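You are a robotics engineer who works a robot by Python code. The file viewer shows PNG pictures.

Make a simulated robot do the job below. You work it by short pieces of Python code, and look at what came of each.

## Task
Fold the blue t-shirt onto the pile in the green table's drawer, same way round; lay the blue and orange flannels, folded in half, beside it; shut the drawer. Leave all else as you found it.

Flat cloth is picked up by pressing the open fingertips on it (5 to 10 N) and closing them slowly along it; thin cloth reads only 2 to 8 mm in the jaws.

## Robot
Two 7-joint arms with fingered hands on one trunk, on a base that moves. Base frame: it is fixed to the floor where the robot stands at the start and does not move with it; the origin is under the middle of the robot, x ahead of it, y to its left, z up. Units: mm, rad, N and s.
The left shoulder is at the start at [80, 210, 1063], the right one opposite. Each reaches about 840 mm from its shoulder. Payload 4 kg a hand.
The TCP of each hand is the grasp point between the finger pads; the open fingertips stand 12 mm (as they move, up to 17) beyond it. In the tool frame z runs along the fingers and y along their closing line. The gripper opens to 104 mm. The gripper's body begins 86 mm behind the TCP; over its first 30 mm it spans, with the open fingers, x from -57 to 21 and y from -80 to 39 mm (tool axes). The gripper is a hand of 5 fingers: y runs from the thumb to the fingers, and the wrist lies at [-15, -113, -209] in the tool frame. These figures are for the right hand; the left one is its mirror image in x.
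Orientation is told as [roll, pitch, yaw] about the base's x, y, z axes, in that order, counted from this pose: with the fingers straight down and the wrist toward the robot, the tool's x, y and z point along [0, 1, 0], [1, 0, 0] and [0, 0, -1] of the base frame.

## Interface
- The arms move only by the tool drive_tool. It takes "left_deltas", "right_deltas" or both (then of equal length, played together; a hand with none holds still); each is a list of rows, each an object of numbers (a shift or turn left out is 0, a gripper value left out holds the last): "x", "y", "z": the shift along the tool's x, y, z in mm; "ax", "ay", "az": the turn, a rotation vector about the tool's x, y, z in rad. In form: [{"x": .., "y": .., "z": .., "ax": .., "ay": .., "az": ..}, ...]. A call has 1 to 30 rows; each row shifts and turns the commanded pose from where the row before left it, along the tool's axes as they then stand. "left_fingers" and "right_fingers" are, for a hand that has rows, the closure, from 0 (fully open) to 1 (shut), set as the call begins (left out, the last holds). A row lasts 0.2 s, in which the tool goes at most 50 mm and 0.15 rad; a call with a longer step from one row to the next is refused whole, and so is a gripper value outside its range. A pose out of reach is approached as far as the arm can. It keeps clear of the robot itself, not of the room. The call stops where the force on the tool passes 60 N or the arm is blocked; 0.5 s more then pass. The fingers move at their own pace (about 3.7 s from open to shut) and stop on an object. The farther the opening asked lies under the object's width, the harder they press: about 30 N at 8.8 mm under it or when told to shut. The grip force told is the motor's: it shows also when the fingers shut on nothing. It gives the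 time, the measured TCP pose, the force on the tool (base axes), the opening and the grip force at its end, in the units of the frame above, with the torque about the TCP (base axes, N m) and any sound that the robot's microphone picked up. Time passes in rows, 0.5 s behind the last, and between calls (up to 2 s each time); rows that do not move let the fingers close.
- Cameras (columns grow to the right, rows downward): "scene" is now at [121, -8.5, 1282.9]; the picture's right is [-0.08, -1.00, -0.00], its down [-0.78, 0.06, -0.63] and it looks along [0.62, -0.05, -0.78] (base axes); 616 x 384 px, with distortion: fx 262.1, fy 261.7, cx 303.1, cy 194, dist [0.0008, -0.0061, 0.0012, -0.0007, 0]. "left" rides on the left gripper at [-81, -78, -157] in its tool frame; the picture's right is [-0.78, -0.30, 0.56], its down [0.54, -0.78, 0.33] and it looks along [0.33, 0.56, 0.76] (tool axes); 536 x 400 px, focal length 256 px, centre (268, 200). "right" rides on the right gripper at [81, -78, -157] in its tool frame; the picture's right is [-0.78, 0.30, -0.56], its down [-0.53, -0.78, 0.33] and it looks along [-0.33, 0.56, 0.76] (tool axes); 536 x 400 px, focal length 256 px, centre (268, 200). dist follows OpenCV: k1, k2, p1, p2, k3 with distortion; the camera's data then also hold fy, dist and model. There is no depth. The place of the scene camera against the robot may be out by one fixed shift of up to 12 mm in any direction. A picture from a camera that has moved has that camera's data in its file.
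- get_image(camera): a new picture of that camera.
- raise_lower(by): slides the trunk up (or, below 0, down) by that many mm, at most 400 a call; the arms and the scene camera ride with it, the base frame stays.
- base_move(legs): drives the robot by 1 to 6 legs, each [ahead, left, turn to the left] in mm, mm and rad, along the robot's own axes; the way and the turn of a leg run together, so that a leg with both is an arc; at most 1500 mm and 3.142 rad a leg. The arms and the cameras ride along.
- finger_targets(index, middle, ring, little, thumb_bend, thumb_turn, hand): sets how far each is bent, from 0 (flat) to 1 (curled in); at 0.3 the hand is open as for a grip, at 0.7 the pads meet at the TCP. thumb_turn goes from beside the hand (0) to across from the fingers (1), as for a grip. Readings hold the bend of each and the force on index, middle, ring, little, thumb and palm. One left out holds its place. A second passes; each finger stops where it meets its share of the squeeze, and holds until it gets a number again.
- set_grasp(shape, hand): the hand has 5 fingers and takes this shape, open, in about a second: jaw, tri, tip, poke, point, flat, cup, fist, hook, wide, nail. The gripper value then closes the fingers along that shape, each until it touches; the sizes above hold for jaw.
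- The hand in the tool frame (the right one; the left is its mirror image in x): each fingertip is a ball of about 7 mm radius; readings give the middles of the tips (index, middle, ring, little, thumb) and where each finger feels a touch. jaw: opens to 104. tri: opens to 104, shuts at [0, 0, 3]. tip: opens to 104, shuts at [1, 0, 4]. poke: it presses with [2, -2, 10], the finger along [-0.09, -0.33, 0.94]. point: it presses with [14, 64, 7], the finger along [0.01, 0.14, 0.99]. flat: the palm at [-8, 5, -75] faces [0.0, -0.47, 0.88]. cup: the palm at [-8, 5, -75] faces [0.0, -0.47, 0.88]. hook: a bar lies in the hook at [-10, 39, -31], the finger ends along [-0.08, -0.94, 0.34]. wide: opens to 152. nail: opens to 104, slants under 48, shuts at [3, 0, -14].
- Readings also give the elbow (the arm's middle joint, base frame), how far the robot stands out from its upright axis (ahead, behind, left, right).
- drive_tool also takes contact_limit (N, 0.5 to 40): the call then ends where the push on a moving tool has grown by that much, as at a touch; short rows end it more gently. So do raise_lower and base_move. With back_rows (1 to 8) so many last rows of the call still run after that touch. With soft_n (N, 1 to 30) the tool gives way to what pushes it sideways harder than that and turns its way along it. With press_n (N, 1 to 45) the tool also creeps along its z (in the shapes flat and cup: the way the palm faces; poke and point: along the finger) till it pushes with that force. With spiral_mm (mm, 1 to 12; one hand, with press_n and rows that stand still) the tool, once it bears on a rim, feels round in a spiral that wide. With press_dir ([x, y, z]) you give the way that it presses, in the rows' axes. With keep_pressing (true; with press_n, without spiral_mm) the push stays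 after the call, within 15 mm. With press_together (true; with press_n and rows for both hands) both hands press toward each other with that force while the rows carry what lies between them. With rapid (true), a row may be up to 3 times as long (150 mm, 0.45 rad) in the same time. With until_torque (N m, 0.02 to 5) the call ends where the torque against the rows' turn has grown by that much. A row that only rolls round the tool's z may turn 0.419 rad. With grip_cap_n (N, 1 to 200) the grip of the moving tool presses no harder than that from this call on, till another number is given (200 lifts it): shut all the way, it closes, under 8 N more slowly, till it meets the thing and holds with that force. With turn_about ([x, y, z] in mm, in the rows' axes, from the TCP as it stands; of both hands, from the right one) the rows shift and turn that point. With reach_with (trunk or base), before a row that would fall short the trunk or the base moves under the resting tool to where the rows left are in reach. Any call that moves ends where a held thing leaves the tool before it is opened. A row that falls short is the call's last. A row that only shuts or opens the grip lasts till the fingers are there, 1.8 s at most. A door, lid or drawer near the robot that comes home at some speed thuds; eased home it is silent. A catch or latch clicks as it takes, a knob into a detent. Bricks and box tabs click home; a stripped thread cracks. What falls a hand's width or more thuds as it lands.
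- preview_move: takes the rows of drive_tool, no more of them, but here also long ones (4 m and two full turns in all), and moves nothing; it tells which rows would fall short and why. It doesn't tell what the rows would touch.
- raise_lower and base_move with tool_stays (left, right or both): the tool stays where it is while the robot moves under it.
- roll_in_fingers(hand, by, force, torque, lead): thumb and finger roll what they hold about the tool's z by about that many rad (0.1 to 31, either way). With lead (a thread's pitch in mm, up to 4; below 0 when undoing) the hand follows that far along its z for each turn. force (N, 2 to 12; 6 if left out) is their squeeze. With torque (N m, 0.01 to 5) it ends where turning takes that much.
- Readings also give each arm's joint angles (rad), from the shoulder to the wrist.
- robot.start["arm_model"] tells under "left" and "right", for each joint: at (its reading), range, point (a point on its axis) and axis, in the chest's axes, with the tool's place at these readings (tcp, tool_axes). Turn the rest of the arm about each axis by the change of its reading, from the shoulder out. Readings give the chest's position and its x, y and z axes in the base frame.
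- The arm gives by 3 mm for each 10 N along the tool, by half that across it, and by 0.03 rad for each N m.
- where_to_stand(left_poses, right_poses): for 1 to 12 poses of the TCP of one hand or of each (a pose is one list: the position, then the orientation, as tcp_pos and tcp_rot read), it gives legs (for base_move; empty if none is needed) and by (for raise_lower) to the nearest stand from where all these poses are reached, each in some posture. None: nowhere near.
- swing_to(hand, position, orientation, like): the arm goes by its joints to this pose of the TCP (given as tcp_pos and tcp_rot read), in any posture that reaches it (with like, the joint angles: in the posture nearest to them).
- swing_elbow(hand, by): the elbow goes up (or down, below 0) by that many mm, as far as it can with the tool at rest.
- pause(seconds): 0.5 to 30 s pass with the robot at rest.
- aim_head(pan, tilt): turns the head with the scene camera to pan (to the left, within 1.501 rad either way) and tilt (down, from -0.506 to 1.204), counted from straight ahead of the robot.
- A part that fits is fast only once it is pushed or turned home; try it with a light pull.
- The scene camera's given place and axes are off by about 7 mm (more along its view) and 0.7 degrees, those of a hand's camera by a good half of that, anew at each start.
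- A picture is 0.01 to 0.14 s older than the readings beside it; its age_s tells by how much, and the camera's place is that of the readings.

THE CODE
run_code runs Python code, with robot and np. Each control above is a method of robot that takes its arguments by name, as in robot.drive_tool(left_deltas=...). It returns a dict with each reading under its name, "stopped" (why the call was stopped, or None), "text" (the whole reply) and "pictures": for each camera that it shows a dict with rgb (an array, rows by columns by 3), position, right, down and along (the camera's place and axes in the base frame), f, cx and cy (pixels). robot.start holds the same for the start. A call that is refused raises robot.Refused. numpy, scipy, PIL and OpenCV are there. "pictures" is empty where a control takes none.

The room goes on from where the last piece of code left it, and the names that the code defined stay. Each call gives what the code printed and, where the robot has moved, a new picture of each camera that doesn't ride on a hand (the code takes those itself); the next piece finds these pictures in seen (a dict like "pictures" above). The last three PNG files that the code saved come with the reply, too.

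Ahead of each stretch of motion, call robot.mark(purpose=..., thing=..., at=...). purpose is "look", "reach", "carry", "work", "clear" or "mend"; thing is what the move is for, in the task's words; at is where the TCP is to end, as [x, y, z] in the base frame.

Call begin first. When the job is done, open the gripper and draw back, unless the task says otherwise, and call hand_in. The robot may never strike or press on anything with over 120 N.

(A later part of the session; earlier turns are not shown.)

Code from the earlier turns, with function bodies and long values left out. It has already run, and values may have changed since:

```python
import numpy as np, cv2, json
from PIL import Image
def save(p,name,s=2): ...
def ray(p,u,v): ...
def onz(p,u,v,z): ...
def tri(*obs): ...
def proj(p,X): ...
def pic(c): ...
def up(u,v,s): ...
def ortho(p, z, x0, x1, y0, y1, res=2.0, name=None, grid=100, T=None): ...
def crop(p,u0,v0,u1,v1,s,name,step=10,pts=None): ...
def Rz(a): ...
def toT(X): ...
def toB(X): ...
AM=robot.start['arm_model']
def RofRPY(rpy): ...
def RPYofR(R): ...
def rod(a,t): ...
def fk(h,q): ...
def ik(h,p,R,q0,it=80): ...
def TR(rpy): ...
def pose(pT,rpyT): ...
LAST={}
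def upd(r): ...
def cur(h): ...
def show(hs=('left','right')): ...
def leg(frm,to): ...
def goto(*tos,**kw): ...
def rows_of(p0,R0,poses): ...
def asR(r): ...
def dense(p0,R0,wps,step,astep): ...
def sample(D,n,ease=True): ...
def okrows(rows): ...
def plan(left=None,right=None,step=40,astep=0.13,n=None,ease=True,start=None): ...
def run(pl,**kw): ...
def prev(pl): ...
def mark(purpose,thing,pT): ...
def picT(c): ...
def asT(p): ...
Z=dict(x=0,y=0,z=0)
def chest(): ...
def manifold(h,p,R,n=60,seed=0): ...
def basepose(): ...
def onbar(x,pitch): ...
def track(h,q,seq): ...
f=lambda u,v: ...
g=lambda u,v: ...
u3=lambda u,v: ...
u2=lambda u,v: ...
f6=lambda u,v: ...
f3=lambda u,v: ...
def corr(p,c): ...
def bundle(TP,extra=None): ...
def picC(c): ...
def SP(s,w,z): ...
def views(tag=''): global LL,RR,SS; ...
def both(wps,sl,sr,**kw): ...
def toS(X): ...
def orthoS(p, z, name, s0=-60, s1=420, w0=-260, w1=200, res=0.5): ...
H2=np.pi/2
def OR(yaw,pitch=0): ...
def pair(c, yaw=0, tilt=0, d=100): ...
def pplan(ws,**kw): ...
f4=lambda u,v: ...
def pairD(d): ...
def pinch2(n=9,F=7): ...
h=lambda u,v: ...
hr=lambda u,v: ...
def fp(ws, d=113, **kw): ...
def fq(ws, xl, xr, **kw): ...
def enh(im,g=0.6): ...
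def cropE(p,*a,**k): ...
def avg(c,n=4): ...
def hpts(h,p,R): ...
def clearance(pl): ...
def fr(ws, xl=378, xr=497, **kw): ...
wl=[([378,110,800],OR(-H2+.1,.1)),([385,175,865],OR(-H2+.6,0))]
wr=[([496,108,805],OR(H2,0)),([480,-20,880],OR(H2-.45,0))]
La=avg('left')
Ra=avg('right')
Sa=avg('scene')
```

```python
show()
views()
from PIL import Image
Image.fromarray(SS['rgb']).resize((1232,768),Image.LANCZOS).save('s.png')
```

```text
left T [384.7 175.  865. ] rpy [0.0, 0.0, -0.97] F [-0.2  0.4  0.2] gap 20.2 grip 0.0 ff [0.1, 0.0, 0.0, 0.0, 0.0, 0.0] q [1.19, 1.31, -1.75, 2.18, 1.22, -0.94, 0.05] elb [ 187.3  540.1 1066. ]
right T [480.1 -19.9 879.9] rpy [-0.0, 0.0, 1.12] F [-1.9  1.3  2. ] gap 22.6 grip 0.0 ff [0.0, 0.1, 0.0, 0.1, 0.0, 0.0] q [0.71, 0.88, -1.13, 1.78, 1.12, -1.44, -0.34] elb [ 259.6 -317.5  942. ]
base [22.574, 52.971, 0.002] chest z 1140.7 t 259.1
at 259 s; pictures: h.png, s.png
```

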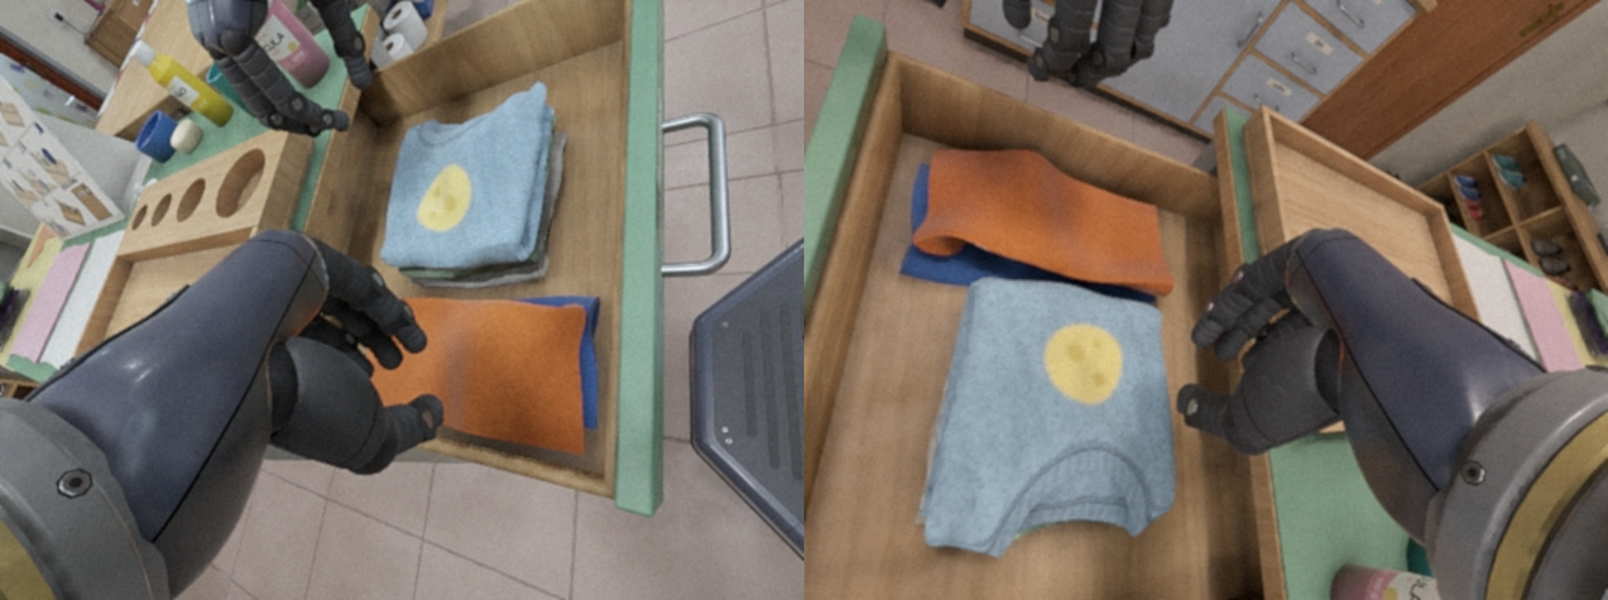

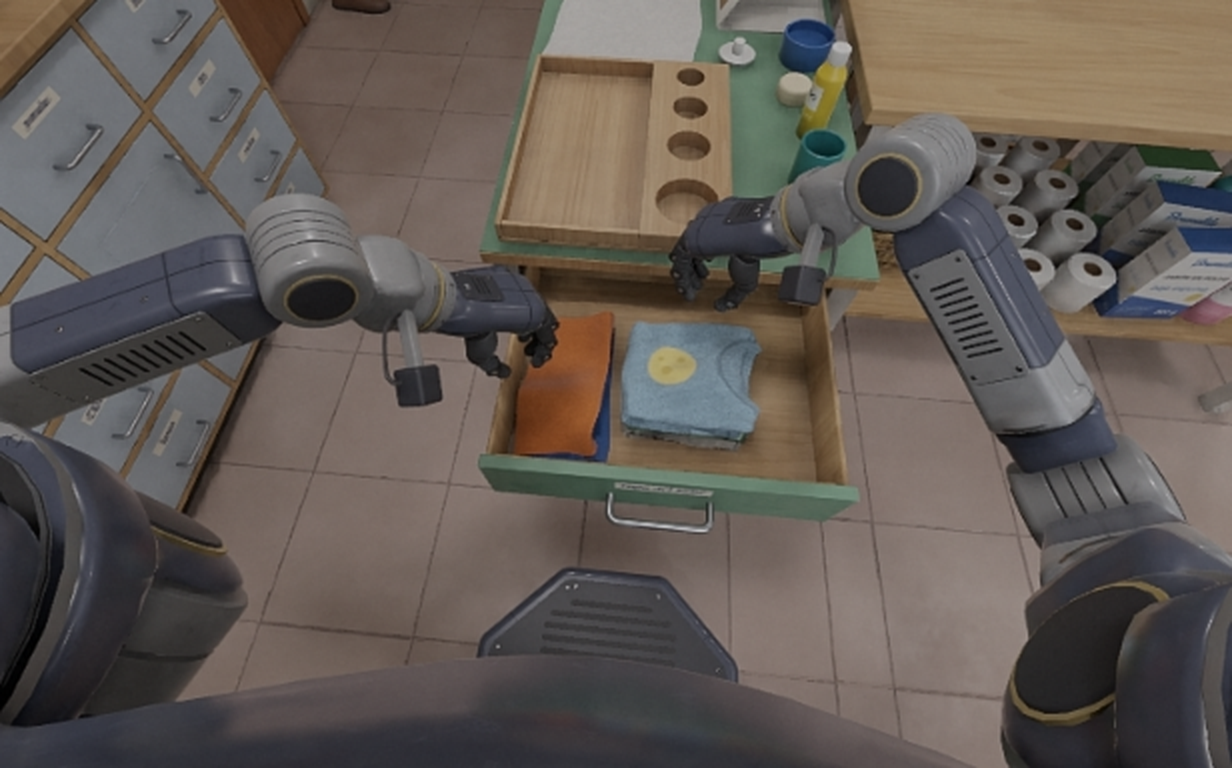

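```python
Ra=avg('right'); La=avg('left'); Sa=avg('scene')
crop(Ra,50,70,270,220,6,'a.png',20)
crop(La,230,170,430,330,6,'b.png',20)
crop(Sa,235,140,345,245,10,'c.png',10)
```

```text
at 259 s; pictures: a.png, b.png, c.png
```

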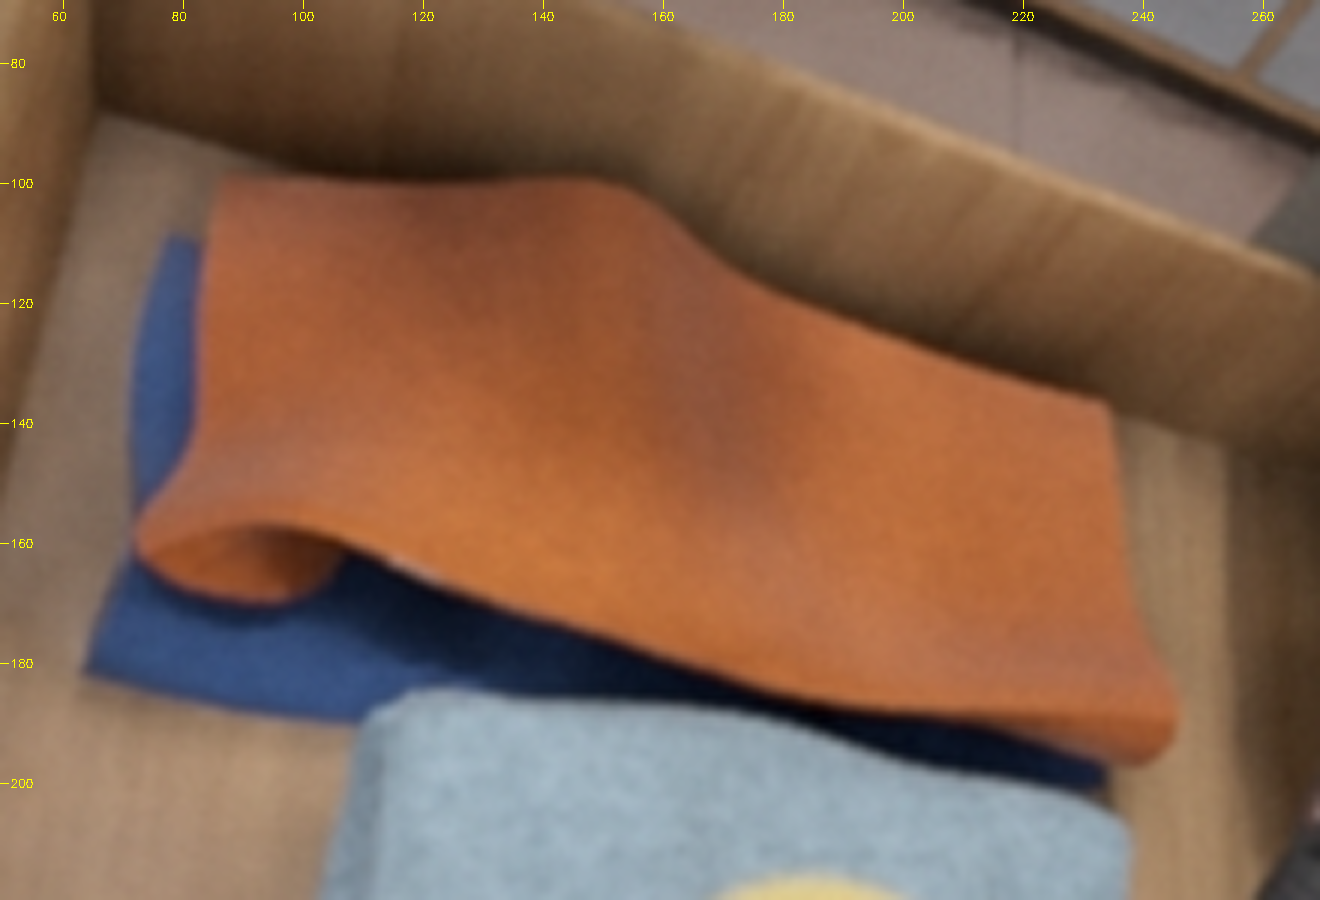

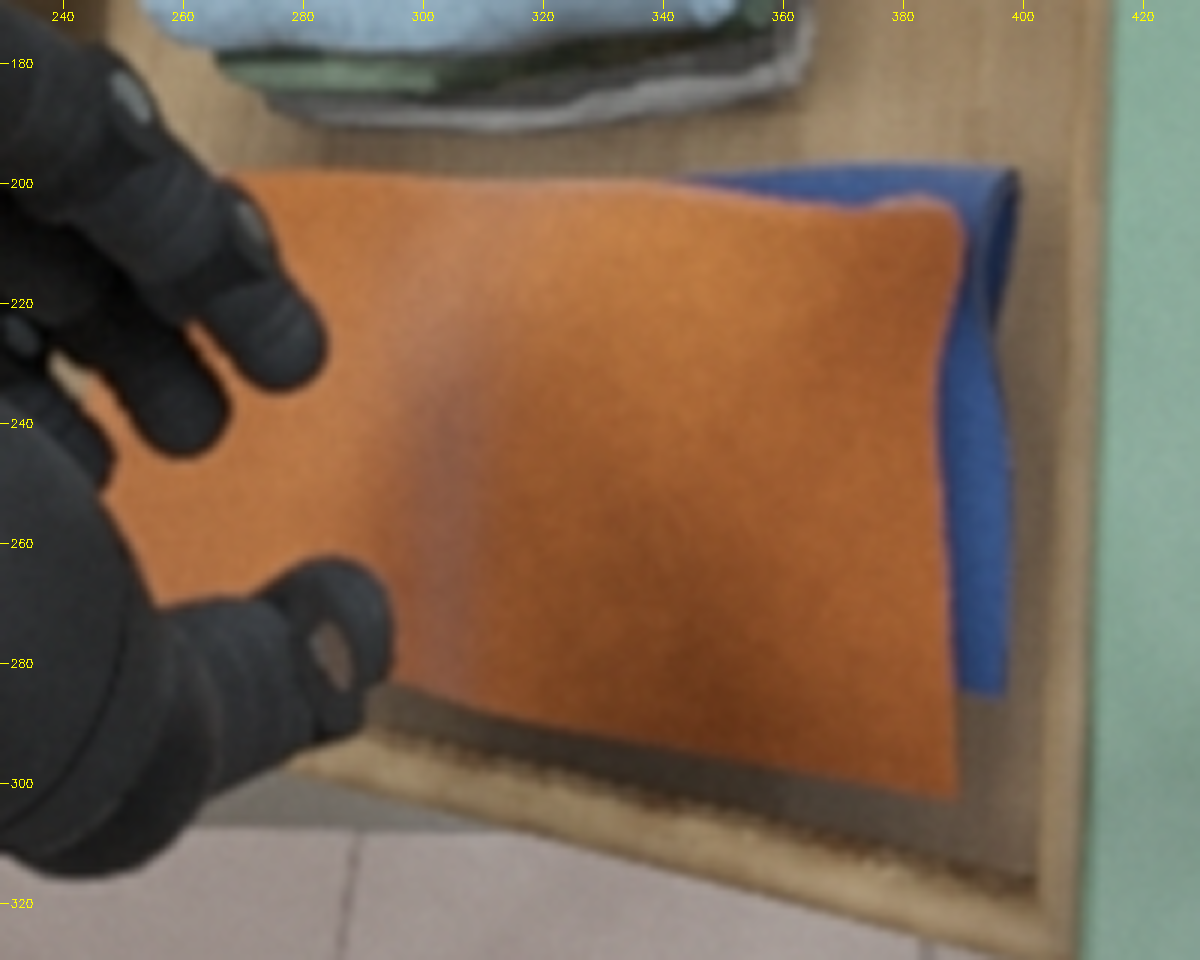

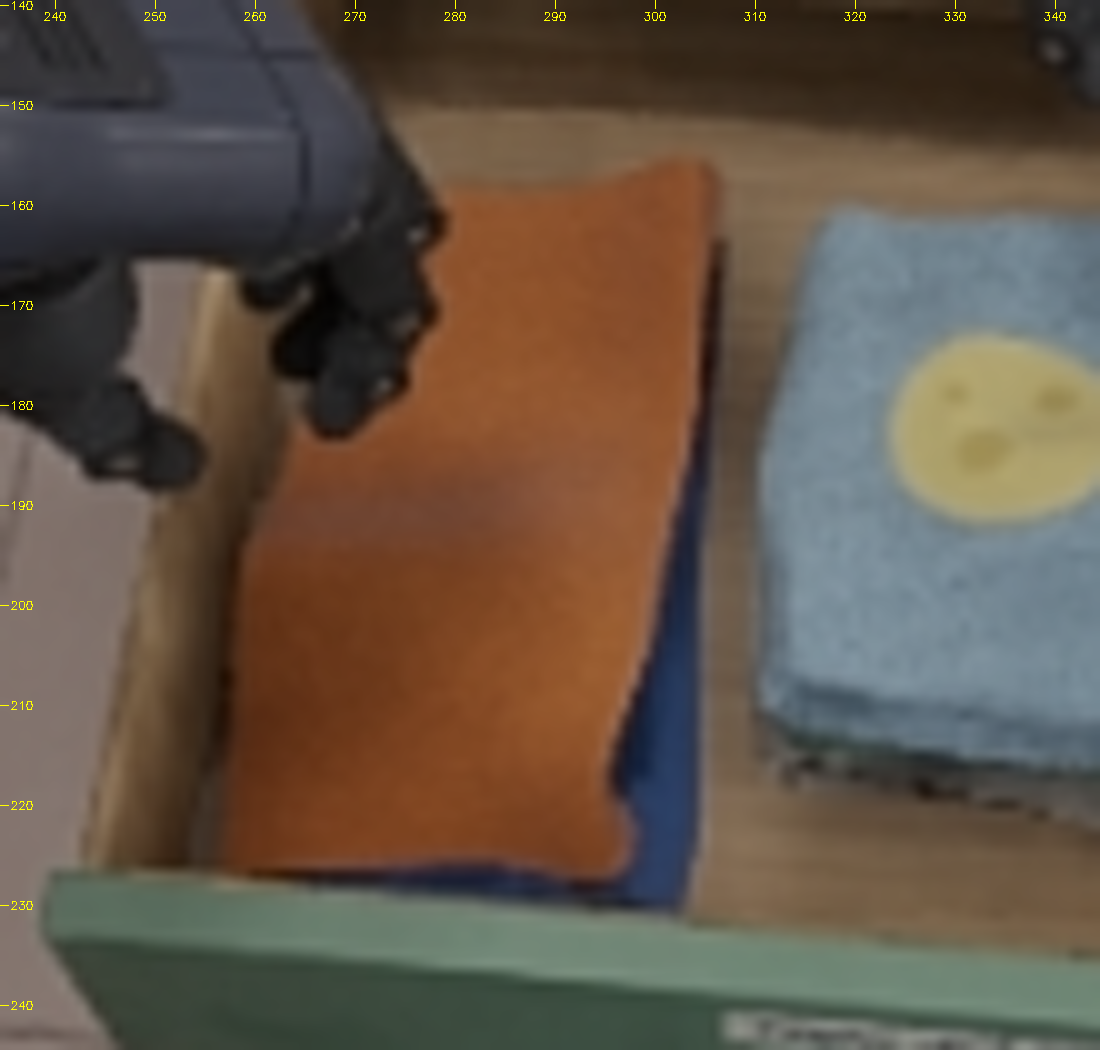

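```python
for j in robot.start['arm_model']['right']['joints'] if isinstance(robot.start['arm_model']['right'],dict) and 'joints' in robot.start['arm_model']['right'] else []: print(j)
pl=plan(left=[(np.array([405,142,810.]),OR(-0.2)),(np.array([407,140,738.]),OR(-0.15))])
prev(pl)
print(list(LAST.keys()) if isinstance(LAST,dict) else type(LAST))
```

```text
9 rows: every row is in reach
left fingertips at the last pose, as now bent (base frame): [[441.0, 55.0, 734.0], [446.0, 71.0, 734.0], [452.0, 87.0, 738.0], [458.0, 100.0, 750.0], [409.0, 72.0, 735.0]]
['stopped', 'text', 't', 'left_tcp_pos', 'left_tcp_rot', 'left_force', 'left_wrist_torque', 'left_finger_gap', 'left_grip_force', 'left_shape', 'left_bend', 'left_finger forces', 'left_fingertips', 'left_joint angles', 'left_elbow', 'right_tcp_pos', 'right_tcp_rot', 'right_force', 'right_wrist_torque', 'right_finger_gap', 'right_grip_force', 'right_shape', 'right_bend', 'right_finger forces', 'right_fingertips', 'right_joint angles', 'right_elbow', 'trunk travel left (down, up)', 'robot x, y, heading', 'stands out', 'chest position', 'chest axes', 'head pan, tilt', 'arm_model', "left joints allow a turn about the tool's z of", 'left_mean force', 'left_touch', 'right_mean force', 'left hand out of reach, approached as far as the arm can', 'stops so far', 'stopped in leg 1', 'stopped in row 12 (left hand)', "right joints allow a turn about the tool's z of", 'stopped in row 3 (left hand)']
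at 259 s; pictures: scene
```

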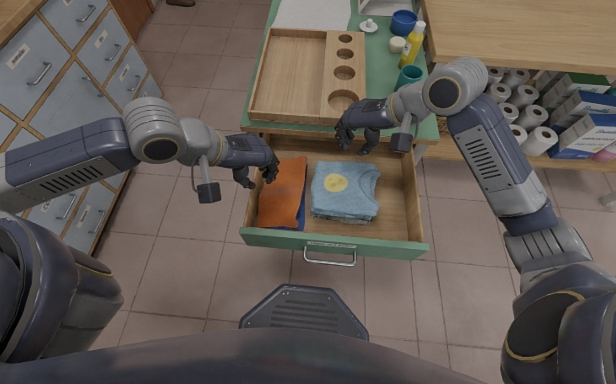

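```python
print(AM['right']['range'], LAST['trunk travel left (down, up)'], LAST['stands out'])
for uv in [(260,195),(275,195),(290,193),(275,190),(275,205)]: print(uv,onz(Sa,*uv,730).round())
for uv in [(315,285),(315,250),(318,220),(303,250)]: print(uv,onz(La,*uv,730).round())
# edge profile on the plane Y'=200 from the right camera
def ony(p,u,v,Y):
    a=onz(p,u,v,700);c=np.array(p['position']);t=(Y-c[1])/(a[1]-c[1]);return c+t*(a-c)
for uv in [(85,99),(110,99.5),(130,99.5),(148,99),(158,103),(170,113),(185,120),(210,129),(234,137)]: print(uv,ony(Ra,*uv,201).round())
```

```text
[[-1.8675, 1.8675], [-1.15192, 2.16421], [-2.56563, 2.56563], [0.03491, 2.56563], [-2.86234, 2.86234], [-2.00713, 2.00713], [-3.00197, 3.00197]] [-517.0, 323.0] [530.0, 270.0, 560.0, 440.0]
(260, 195) [414. 202. 730.]
(275, 195) [417. 162. 730.]
(290, 193) [427. 123. 730.]
(275, 190) [432. 164. 730.]
(275, 205) [389. 158. 730.]
(315, 285) [413. 199. 730.]
(315, 250) [419. 158. 730.]
(318, 220) [421. 120. 730.]
(303, 250) [435. 160. 730.]
(85, 99) [331. 201. 698.]
(110, 99.5) [358. 201. 712.]
(130, 99.5) [380. 201. 724.]
(148, 99) [400. 201. 737.]
(158, 103) [413. 201. 735.]
(170, 113) [432. 201. 723.]
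(185, 120) [455. 201. 718.]
(210, 129) [496. 201. 715.]
(234, 137) [540. 201. 713.]
at 259 s; pictures: none, as the robot has not moved
```

```python
mark('work','smooth the orange flannel flat',[415,141,722])
pl=plan(left=[(np.array([412,143,815.]),OR(-0.2)),(np.array([415,141,742.]),OR(-0.13))],n=12)
r=run(pl,left_fingers=0.2); print(r['stopped']); show()
if not r['stopped']:
    r=upd(robot.drive_tool(left_deltas=[dict(z=4)]*6,contact_limit=5)); print(r['stopped']); show()
views()
```

```text
None
left T [415.1 141.2 742.6] rpy [0.0, 0.0, -0.13] F [ 0.6 -0.5  0.2] gap 85.0 grip 0.1 ff [0.0, 0.0, 0.0, 0.0, 0.0, 0.1] q [0.96, 0.83, -2.04, 1.99, 0.12, -1.27, 1.21] elb [216.  458.9 946. ]
right T [480.  -20.  879.3] rpy [-0.0, 0.0, 1.12] F [-1.3  1.7  2.1] gap 22.6 grip 0.0 ff [0.1, 0.0, 0.0, 0.1, 0.1, 0.0] q [0.71, 0.87, -1.13, 1.78, 1.12, -1.43, -0.34] elb [ 259.4 -316.5  943. ]
base [22.725, 52.693, 0.002] chest z 1141.7 t 262.7
STOPPED: stopped in row 6 (left hand): the force on the tool changed by as much as was asked; the commanded pose now lies on the row's line, as far along as the tool got
stopped in row 6 (left hand): the force on the tool changed by as much as was asked; the commanded pose now lies on the row's line, as far along as the tool got
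left T [415.6 140.8 726.1] rpy [0.0, 0.0, -0.13] F [0.4 0.5 2.8] gap 81.1 grip 0.0 ff [0.0, 0.0, 0.0, 0.1, 0.0, 0.0] q [0.97, 0.81, -2.08, 1.95, 0.08, -1.23, 1.22] elb [212.2 457.2 942. ]
right T [480.  -19.9 879.3] rpy [-0.0, 0.0, 1.12] F [-1.4  2.2  1.6] gap 22.6 grip 0.1 ff [0.0, 0.0, 0.1, 0.1, 0.0, 0.0] q [0.71, 0.87, -1.13, 1.78, 1.12, -1.43, -0.34] elb [ 259.4 -316.5  943. ]
base [22.528, 52.658, 0.002] chest z 1141.7 t 264.5
at 265 s; pictures: scene, h.png
```

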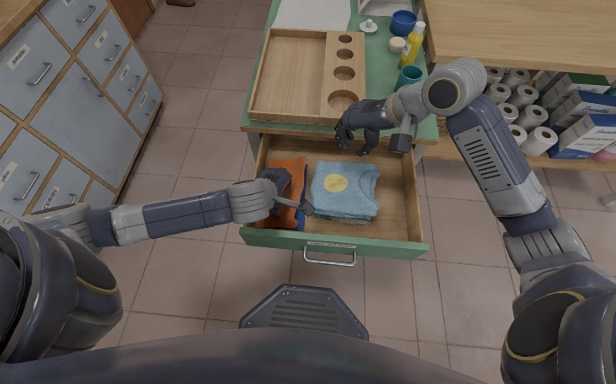

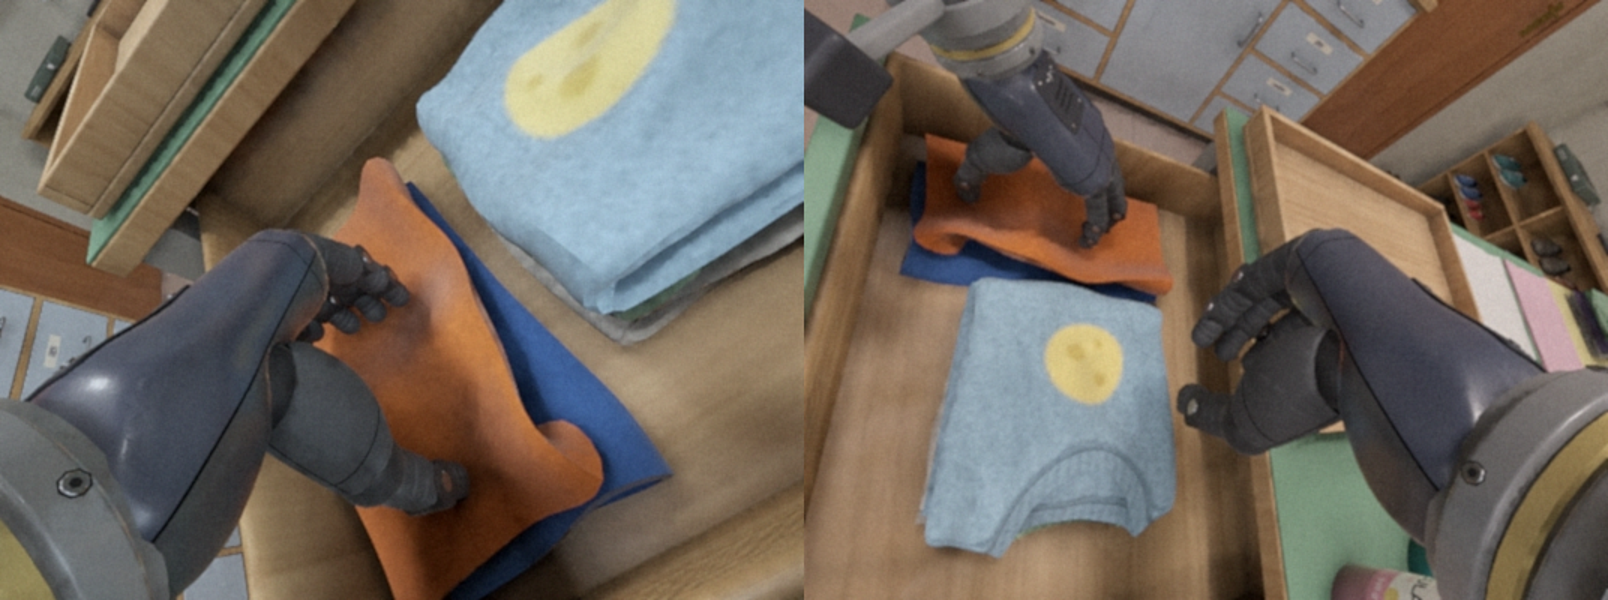

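```python
r=upd(robot.drive_tool(left_deltas=[Z]*5,left_fingers=0.0,press_n=4)); print(r['stopped']); show()
views()
```

```text
None
left T [416.4 140.7 723.5] rpy [0.0, -0.01, -0.14] F [1.  0.1 3.8] gap 96.2 grip 0.1 ff [0.0, 0.0, 0.1, 0.1, 0.1, 0.1] q [0.97, 0.81, -2.09, 1.94, 0.07, -1.22, 1.22] elb [211.2 457.  941. ]
right T [479.9 -20.1 879.4] rpy [-0.0, 0.0, 1.12] F [-1.6  2.2  1.5] gap 22.6 grip 0.0 ff [0.0, 0.0, 0.0, 0.0, 0.1, 0.0] q [0.71, 0.87, -1.13, 1.78, 1.12, -1.43, -0.34] elb [ 259.4 -316.5  943. ]
base [22.349, 52.524, 0.002] chest z 1141.7 t 267.9
at 268 s; pictures: scene, h.png
```

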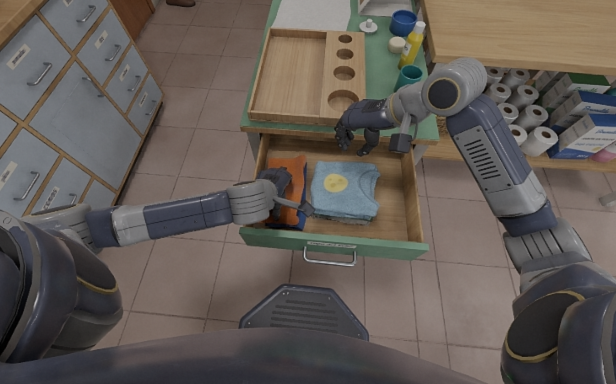

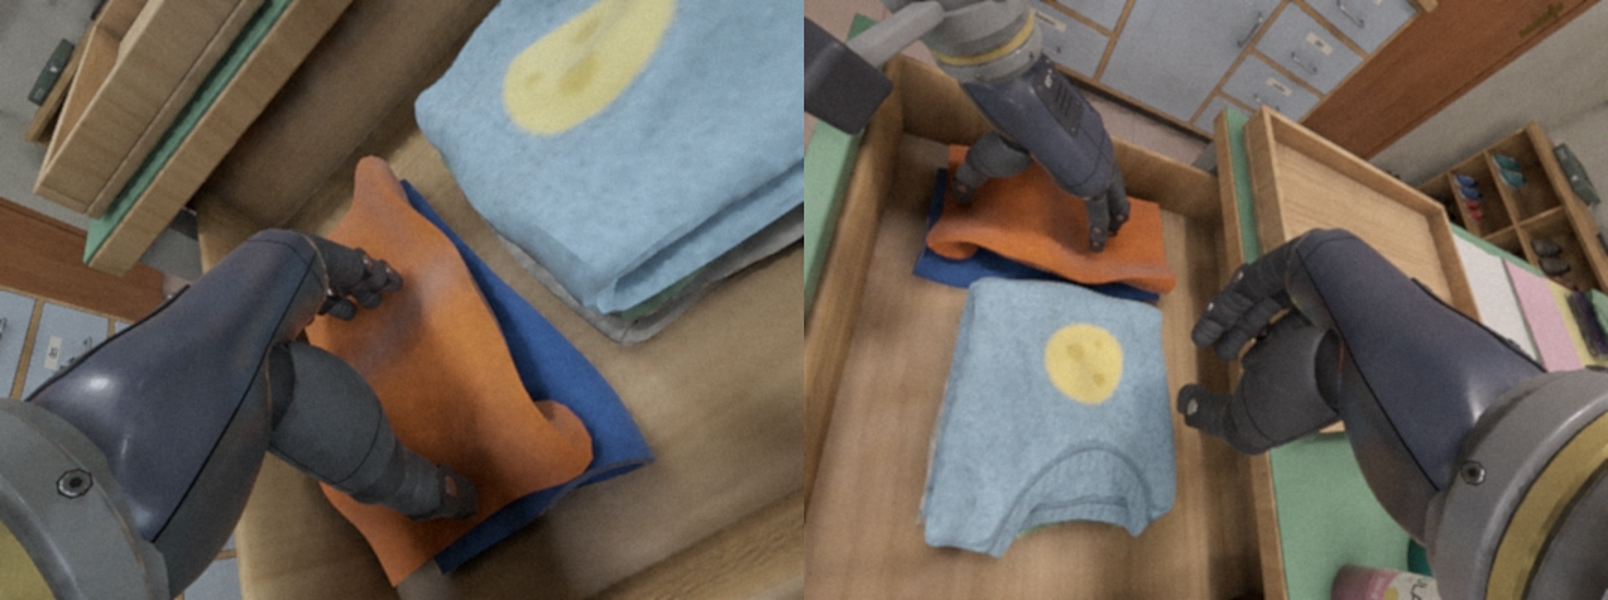

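```python
mark('clear','orange flannel',[405,160,850])
pl=plan(left=[(np.array([416,141,775.]),OR(-0.14)),(np.array([405,160,850.]),OR(-0.45))])
r=run(pl); print(r['stopped']); show()
views()
Ra=avg('right'); La=avg('left'); Sa=avg('scene')
crop(Ra,50,70,270,220,6,'a.png',20)
crop(La,200,120,440,360,5,'b.png',20)
crop(Sa,235,140,345,245,10,'c.png',10)
```

```text
None
left T [405.2 160.2 848.4] rpy [0.0, 0.01, -0.44] F [-0.1  0.7 -1.2] gap 101.0 grip 0.3 ff [0.1, 0.1, 0.0, 0.1, 0.1, 0.0] q [1.03, 1.11, -1.78, 2.23, 0.62, -1.24, 0.82] elb [ 220.9  505.5 1013. ]
right T [480.1 -19.9 879.2] rpy [-0.0, 0.0, 1.12] F [-1.2  2.5  0.9] gap 22.6 grip 0.0 ff [0.0, 0.1, 0.1, 0.0, 0.0, 0.0] q [0.71, 0.87, -1.13, 1.78, 1.12, -1.43, -0.35] elb [ 258.4 -316.6  943. ]
base [22.806, 52.809, 0.002] chest z 1142.5 t 270.0
at 270 s; pictures: scene, a.png, b.png, c.png
```

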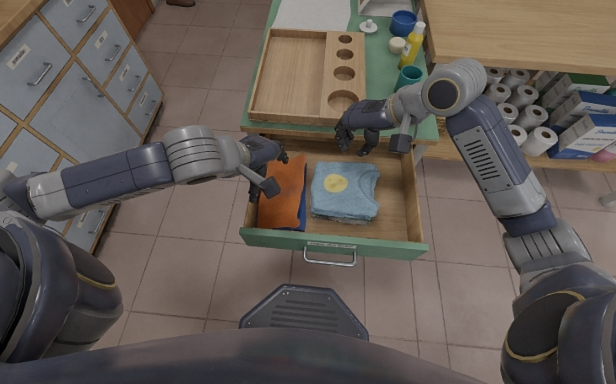

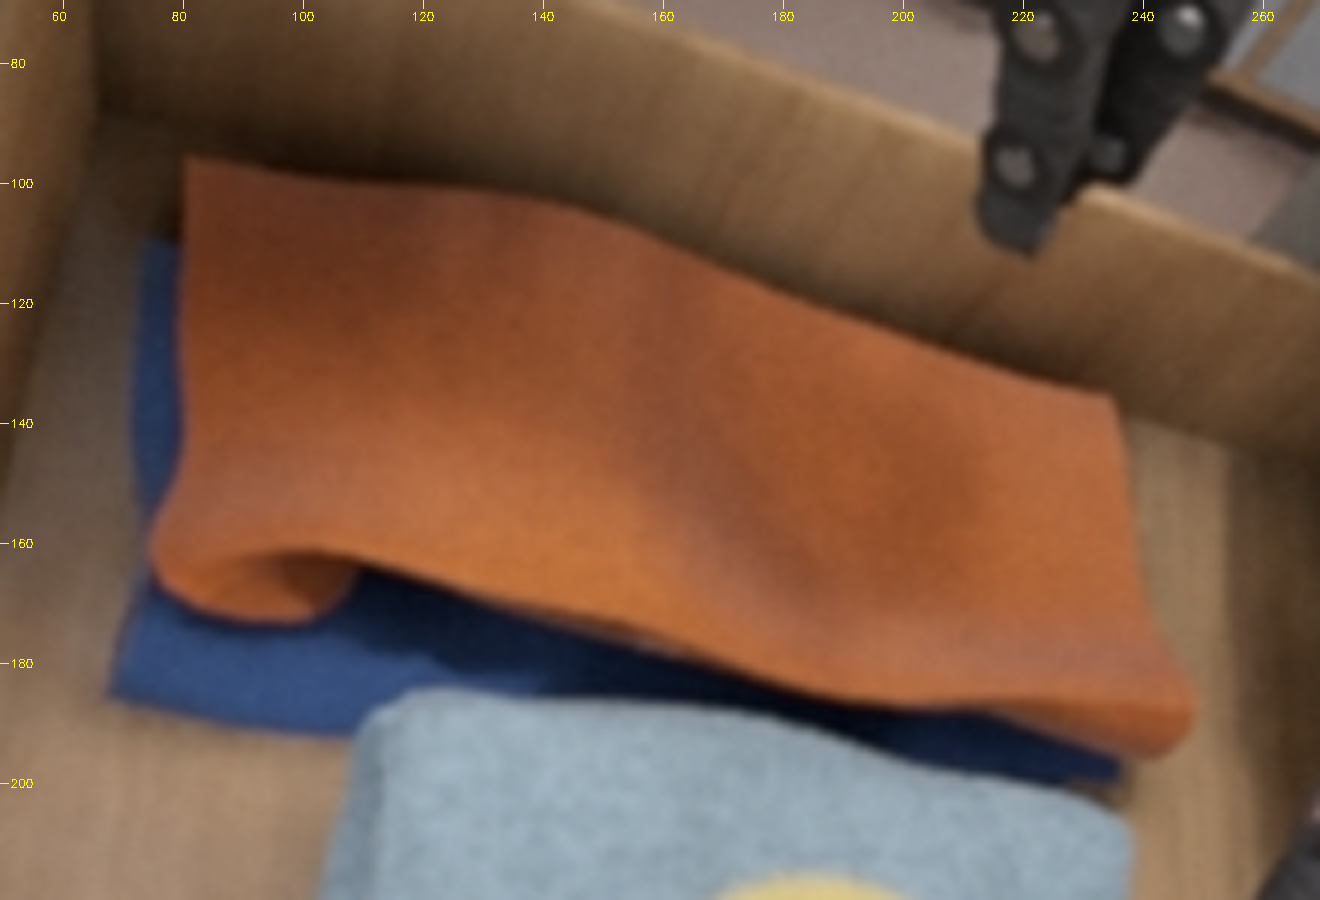

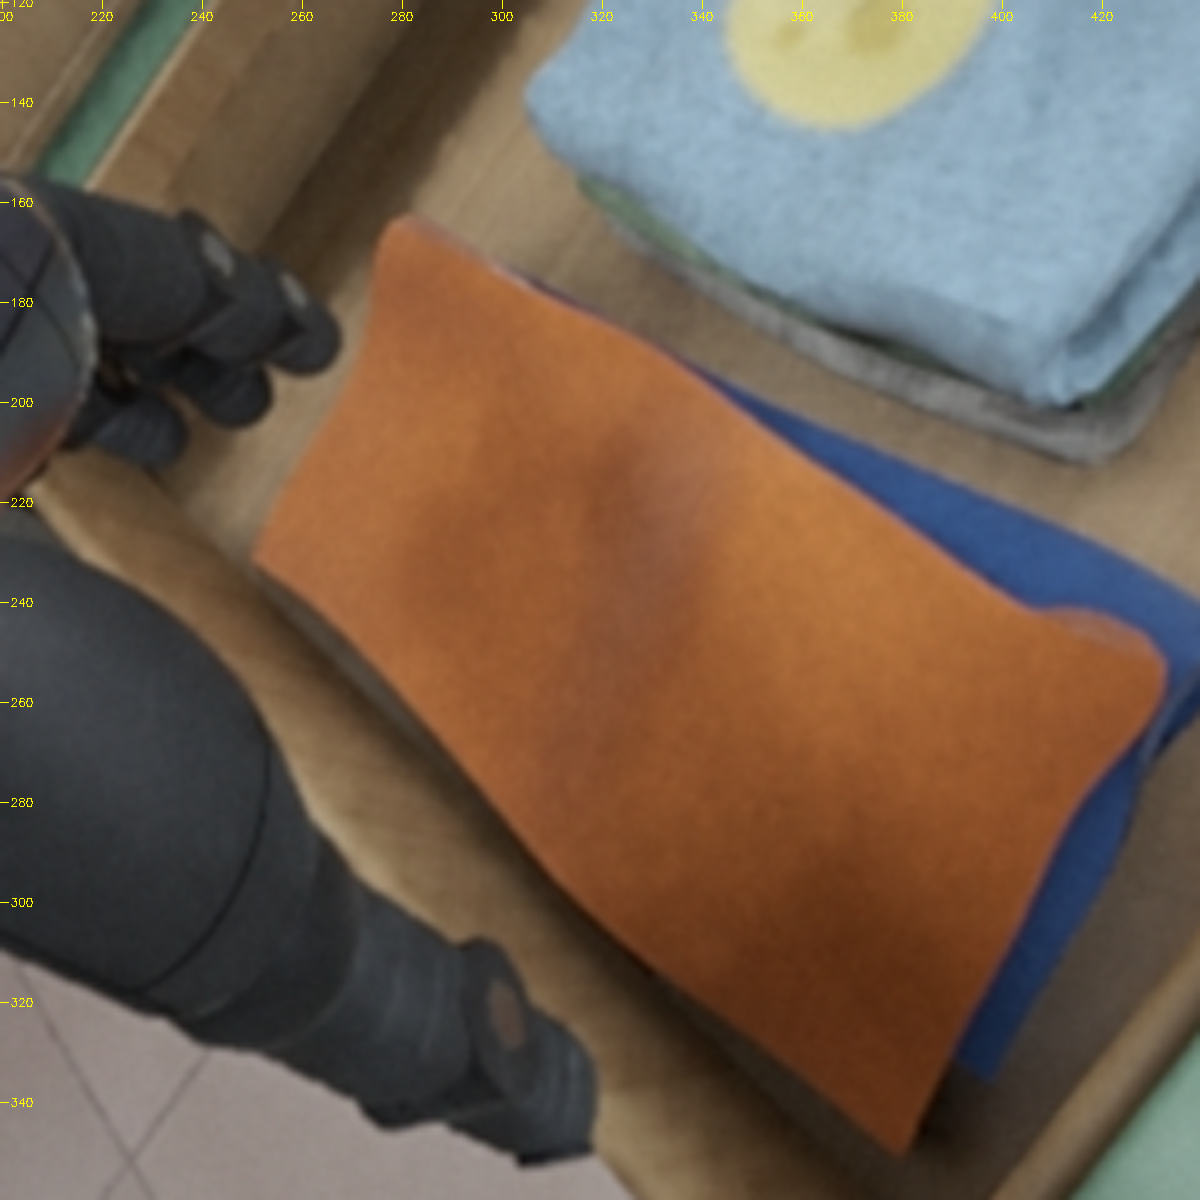

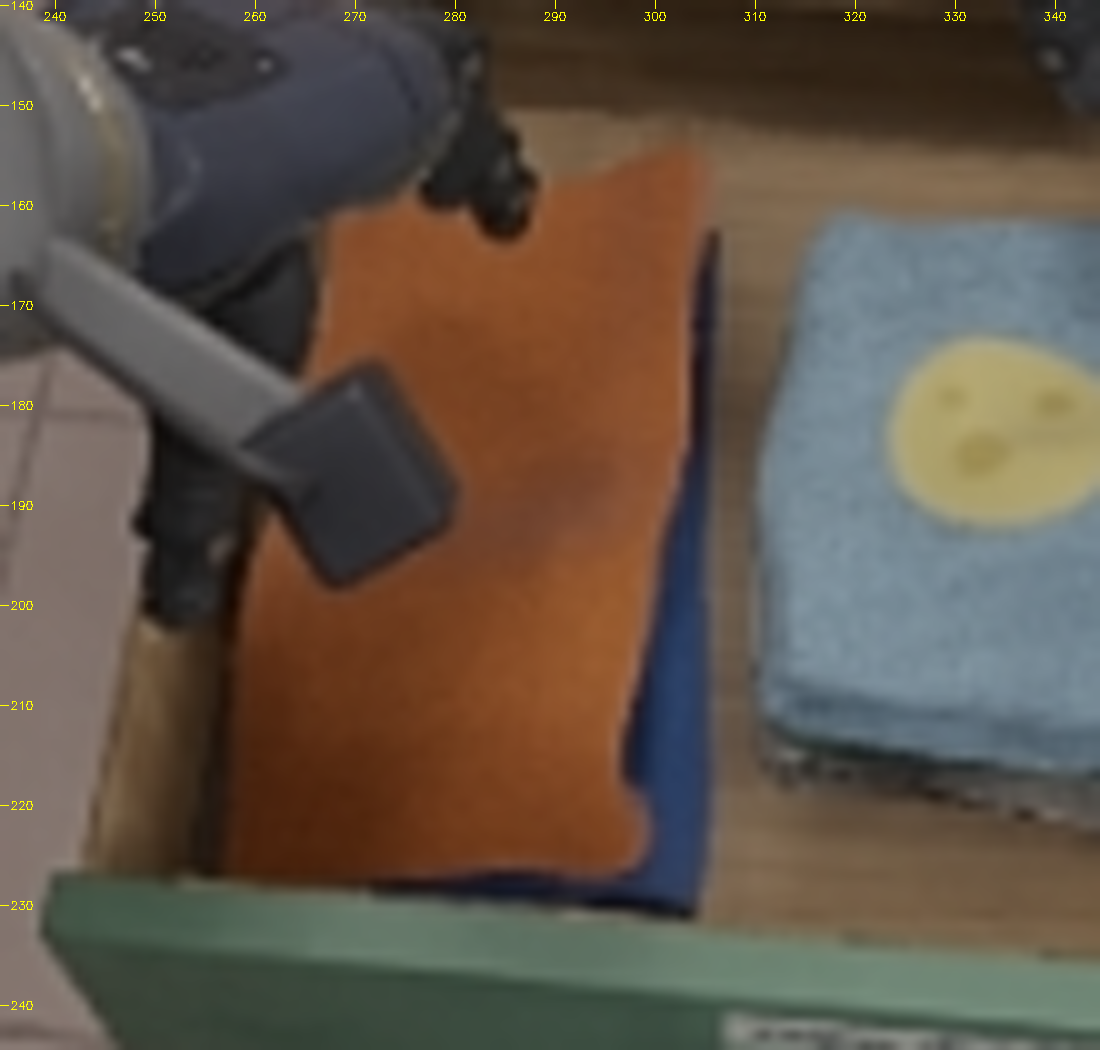

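```python
Rb=avg('right',10); Lb=avg('left',10)
def gam(p,g=0.5): return dict(p,rgb=(255*(p['rgb']/255.)**g).astype(np.uint8))
crop(gam(Rb),55,85,255,205,7,'a.png',20)
crop(gam(Lb),240,150,460,365,5,'b.png',20)
print(Rb['position'],Lb['position'],Sa['position'])
for nm,o in [('near free',((Rb,80.5,95.5),(Lb,380.5,350.5))),('far free',((Rb,234.5,135.5),(Lb,250,231))),('far crest',((Rb,248,187),(Lb,281,163))),('near crest',((Rb,74.5,161),(Lb,433,254))),('blue near free',((Rb,73.5,109.5),(Lb,397.5,335.5)))]:
    print(nm,tri(*o))
for uv in [(81,95.5),(110,99),(130,101),(148,104.5),(158,109),(170,114),(185,120),(210,129),(234,135)]: print(uv,ony(Rb,*uv,202).round())
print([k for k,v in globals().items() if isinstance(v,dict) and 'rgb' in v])
```

```text
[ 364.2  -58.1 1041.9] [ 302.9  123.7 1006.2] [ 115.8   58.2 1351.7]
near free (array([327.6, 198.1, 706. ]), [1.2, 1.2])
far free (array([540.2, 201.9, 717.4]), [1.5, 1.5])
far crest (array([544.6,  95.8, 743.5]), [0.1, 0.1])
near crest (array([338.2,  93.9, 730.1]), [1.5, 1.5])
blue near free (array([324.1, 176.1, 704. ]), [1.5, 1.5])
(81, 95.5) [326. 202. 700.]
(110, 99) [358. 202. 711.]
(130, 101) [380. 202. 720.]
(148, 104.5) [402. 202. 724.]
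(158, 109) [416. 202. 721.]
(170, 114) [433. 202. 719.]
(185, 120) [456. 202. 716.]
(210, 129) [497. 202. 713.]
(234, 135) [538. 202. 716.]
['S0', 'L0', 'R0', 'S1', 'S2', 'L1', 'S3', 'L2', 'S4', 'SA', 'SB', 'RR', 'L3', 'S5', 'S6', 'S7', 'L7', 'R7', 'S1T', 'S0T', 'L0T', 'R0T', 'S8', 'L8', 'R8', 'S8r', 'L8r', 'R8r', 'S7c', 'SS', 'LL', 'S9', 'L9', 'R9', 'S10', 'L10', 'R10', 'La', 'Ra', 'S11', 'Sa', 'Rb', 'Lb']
at 270 s; pictures: a.png, b.png
```

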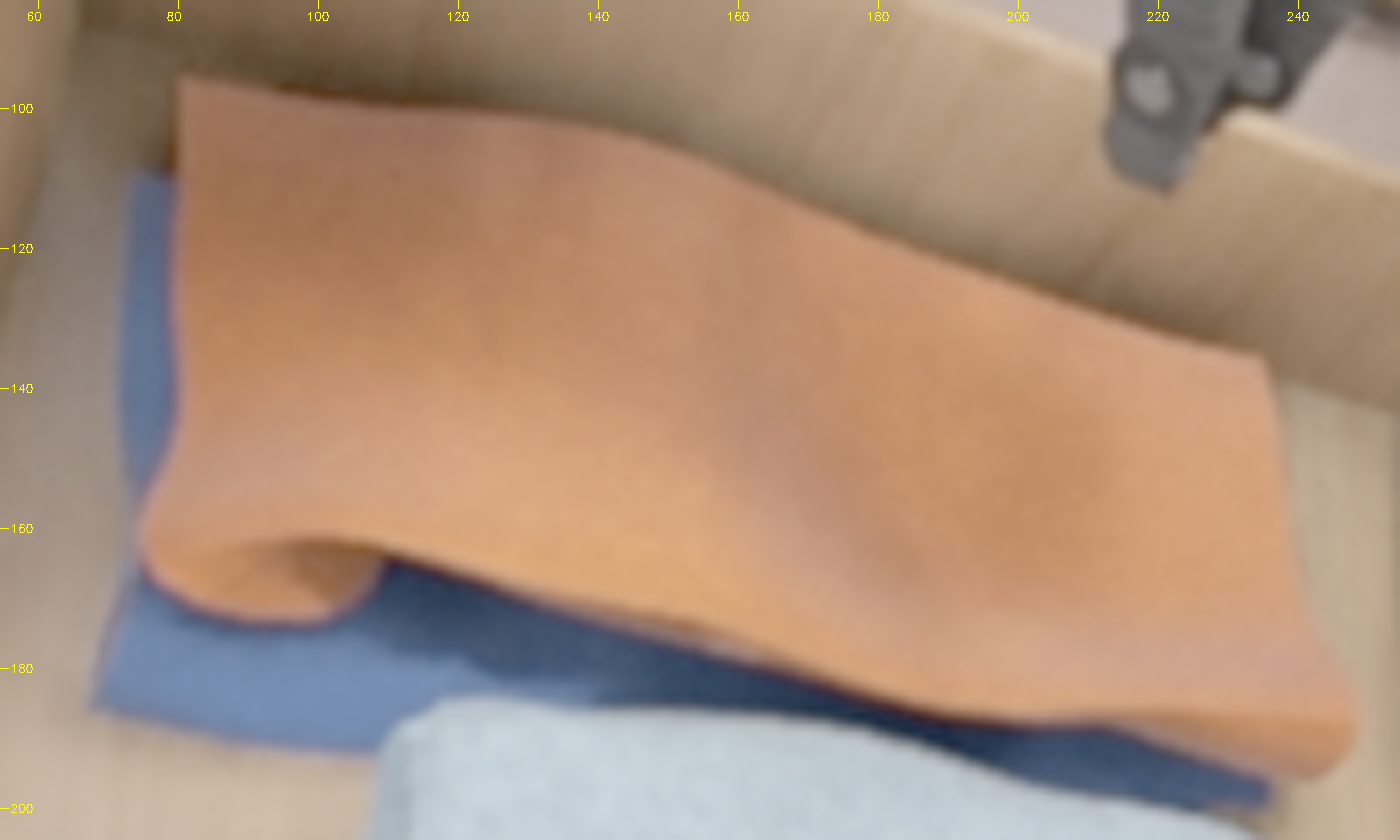

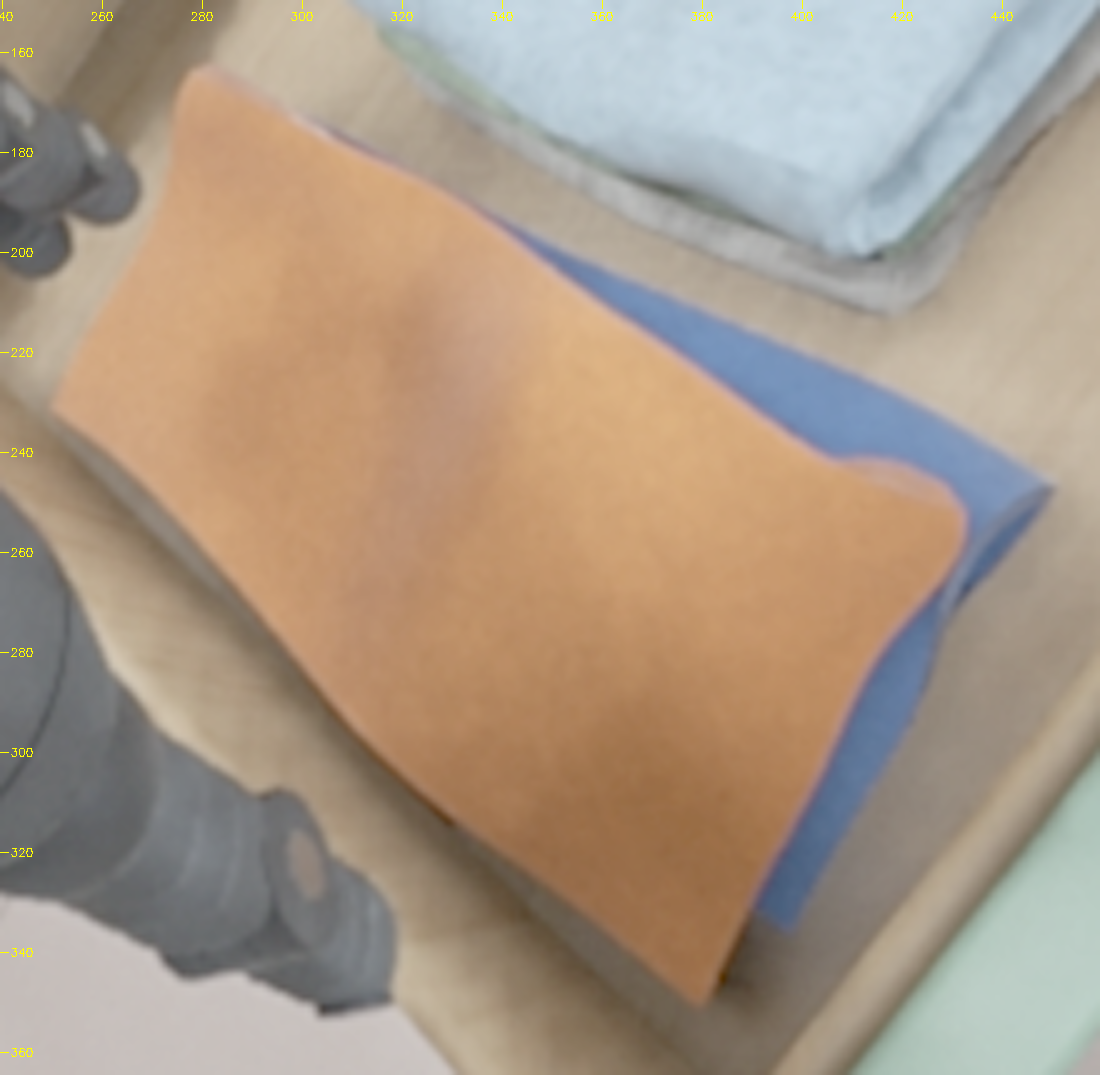

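```python
Lb=avg('left',20)
crop(gam(Lb,0.45),290,265,400,365,11,'b.png',10)
crop(gam(Lb,0.6),240,200,320,290,12,'a.png',10)
for z in (702,710): print(onz(Lb,331,315,z).round(), onz(Lb,316,298,z).round())
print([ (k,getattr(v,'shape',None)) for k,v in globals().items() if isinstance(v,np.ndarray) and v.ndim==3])
import glob,os
print(sorted(glob.glob('*.png'),key=os.path.getmtime))
```

```text
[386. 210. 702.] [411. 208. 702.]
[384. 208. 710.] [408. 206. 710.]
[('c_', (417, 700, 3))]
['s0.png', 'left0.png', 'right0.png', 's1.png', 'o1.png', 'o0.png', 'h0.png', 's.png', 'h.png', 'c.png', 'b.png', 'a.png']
at 270 s; pictures: b.png, a.png
```

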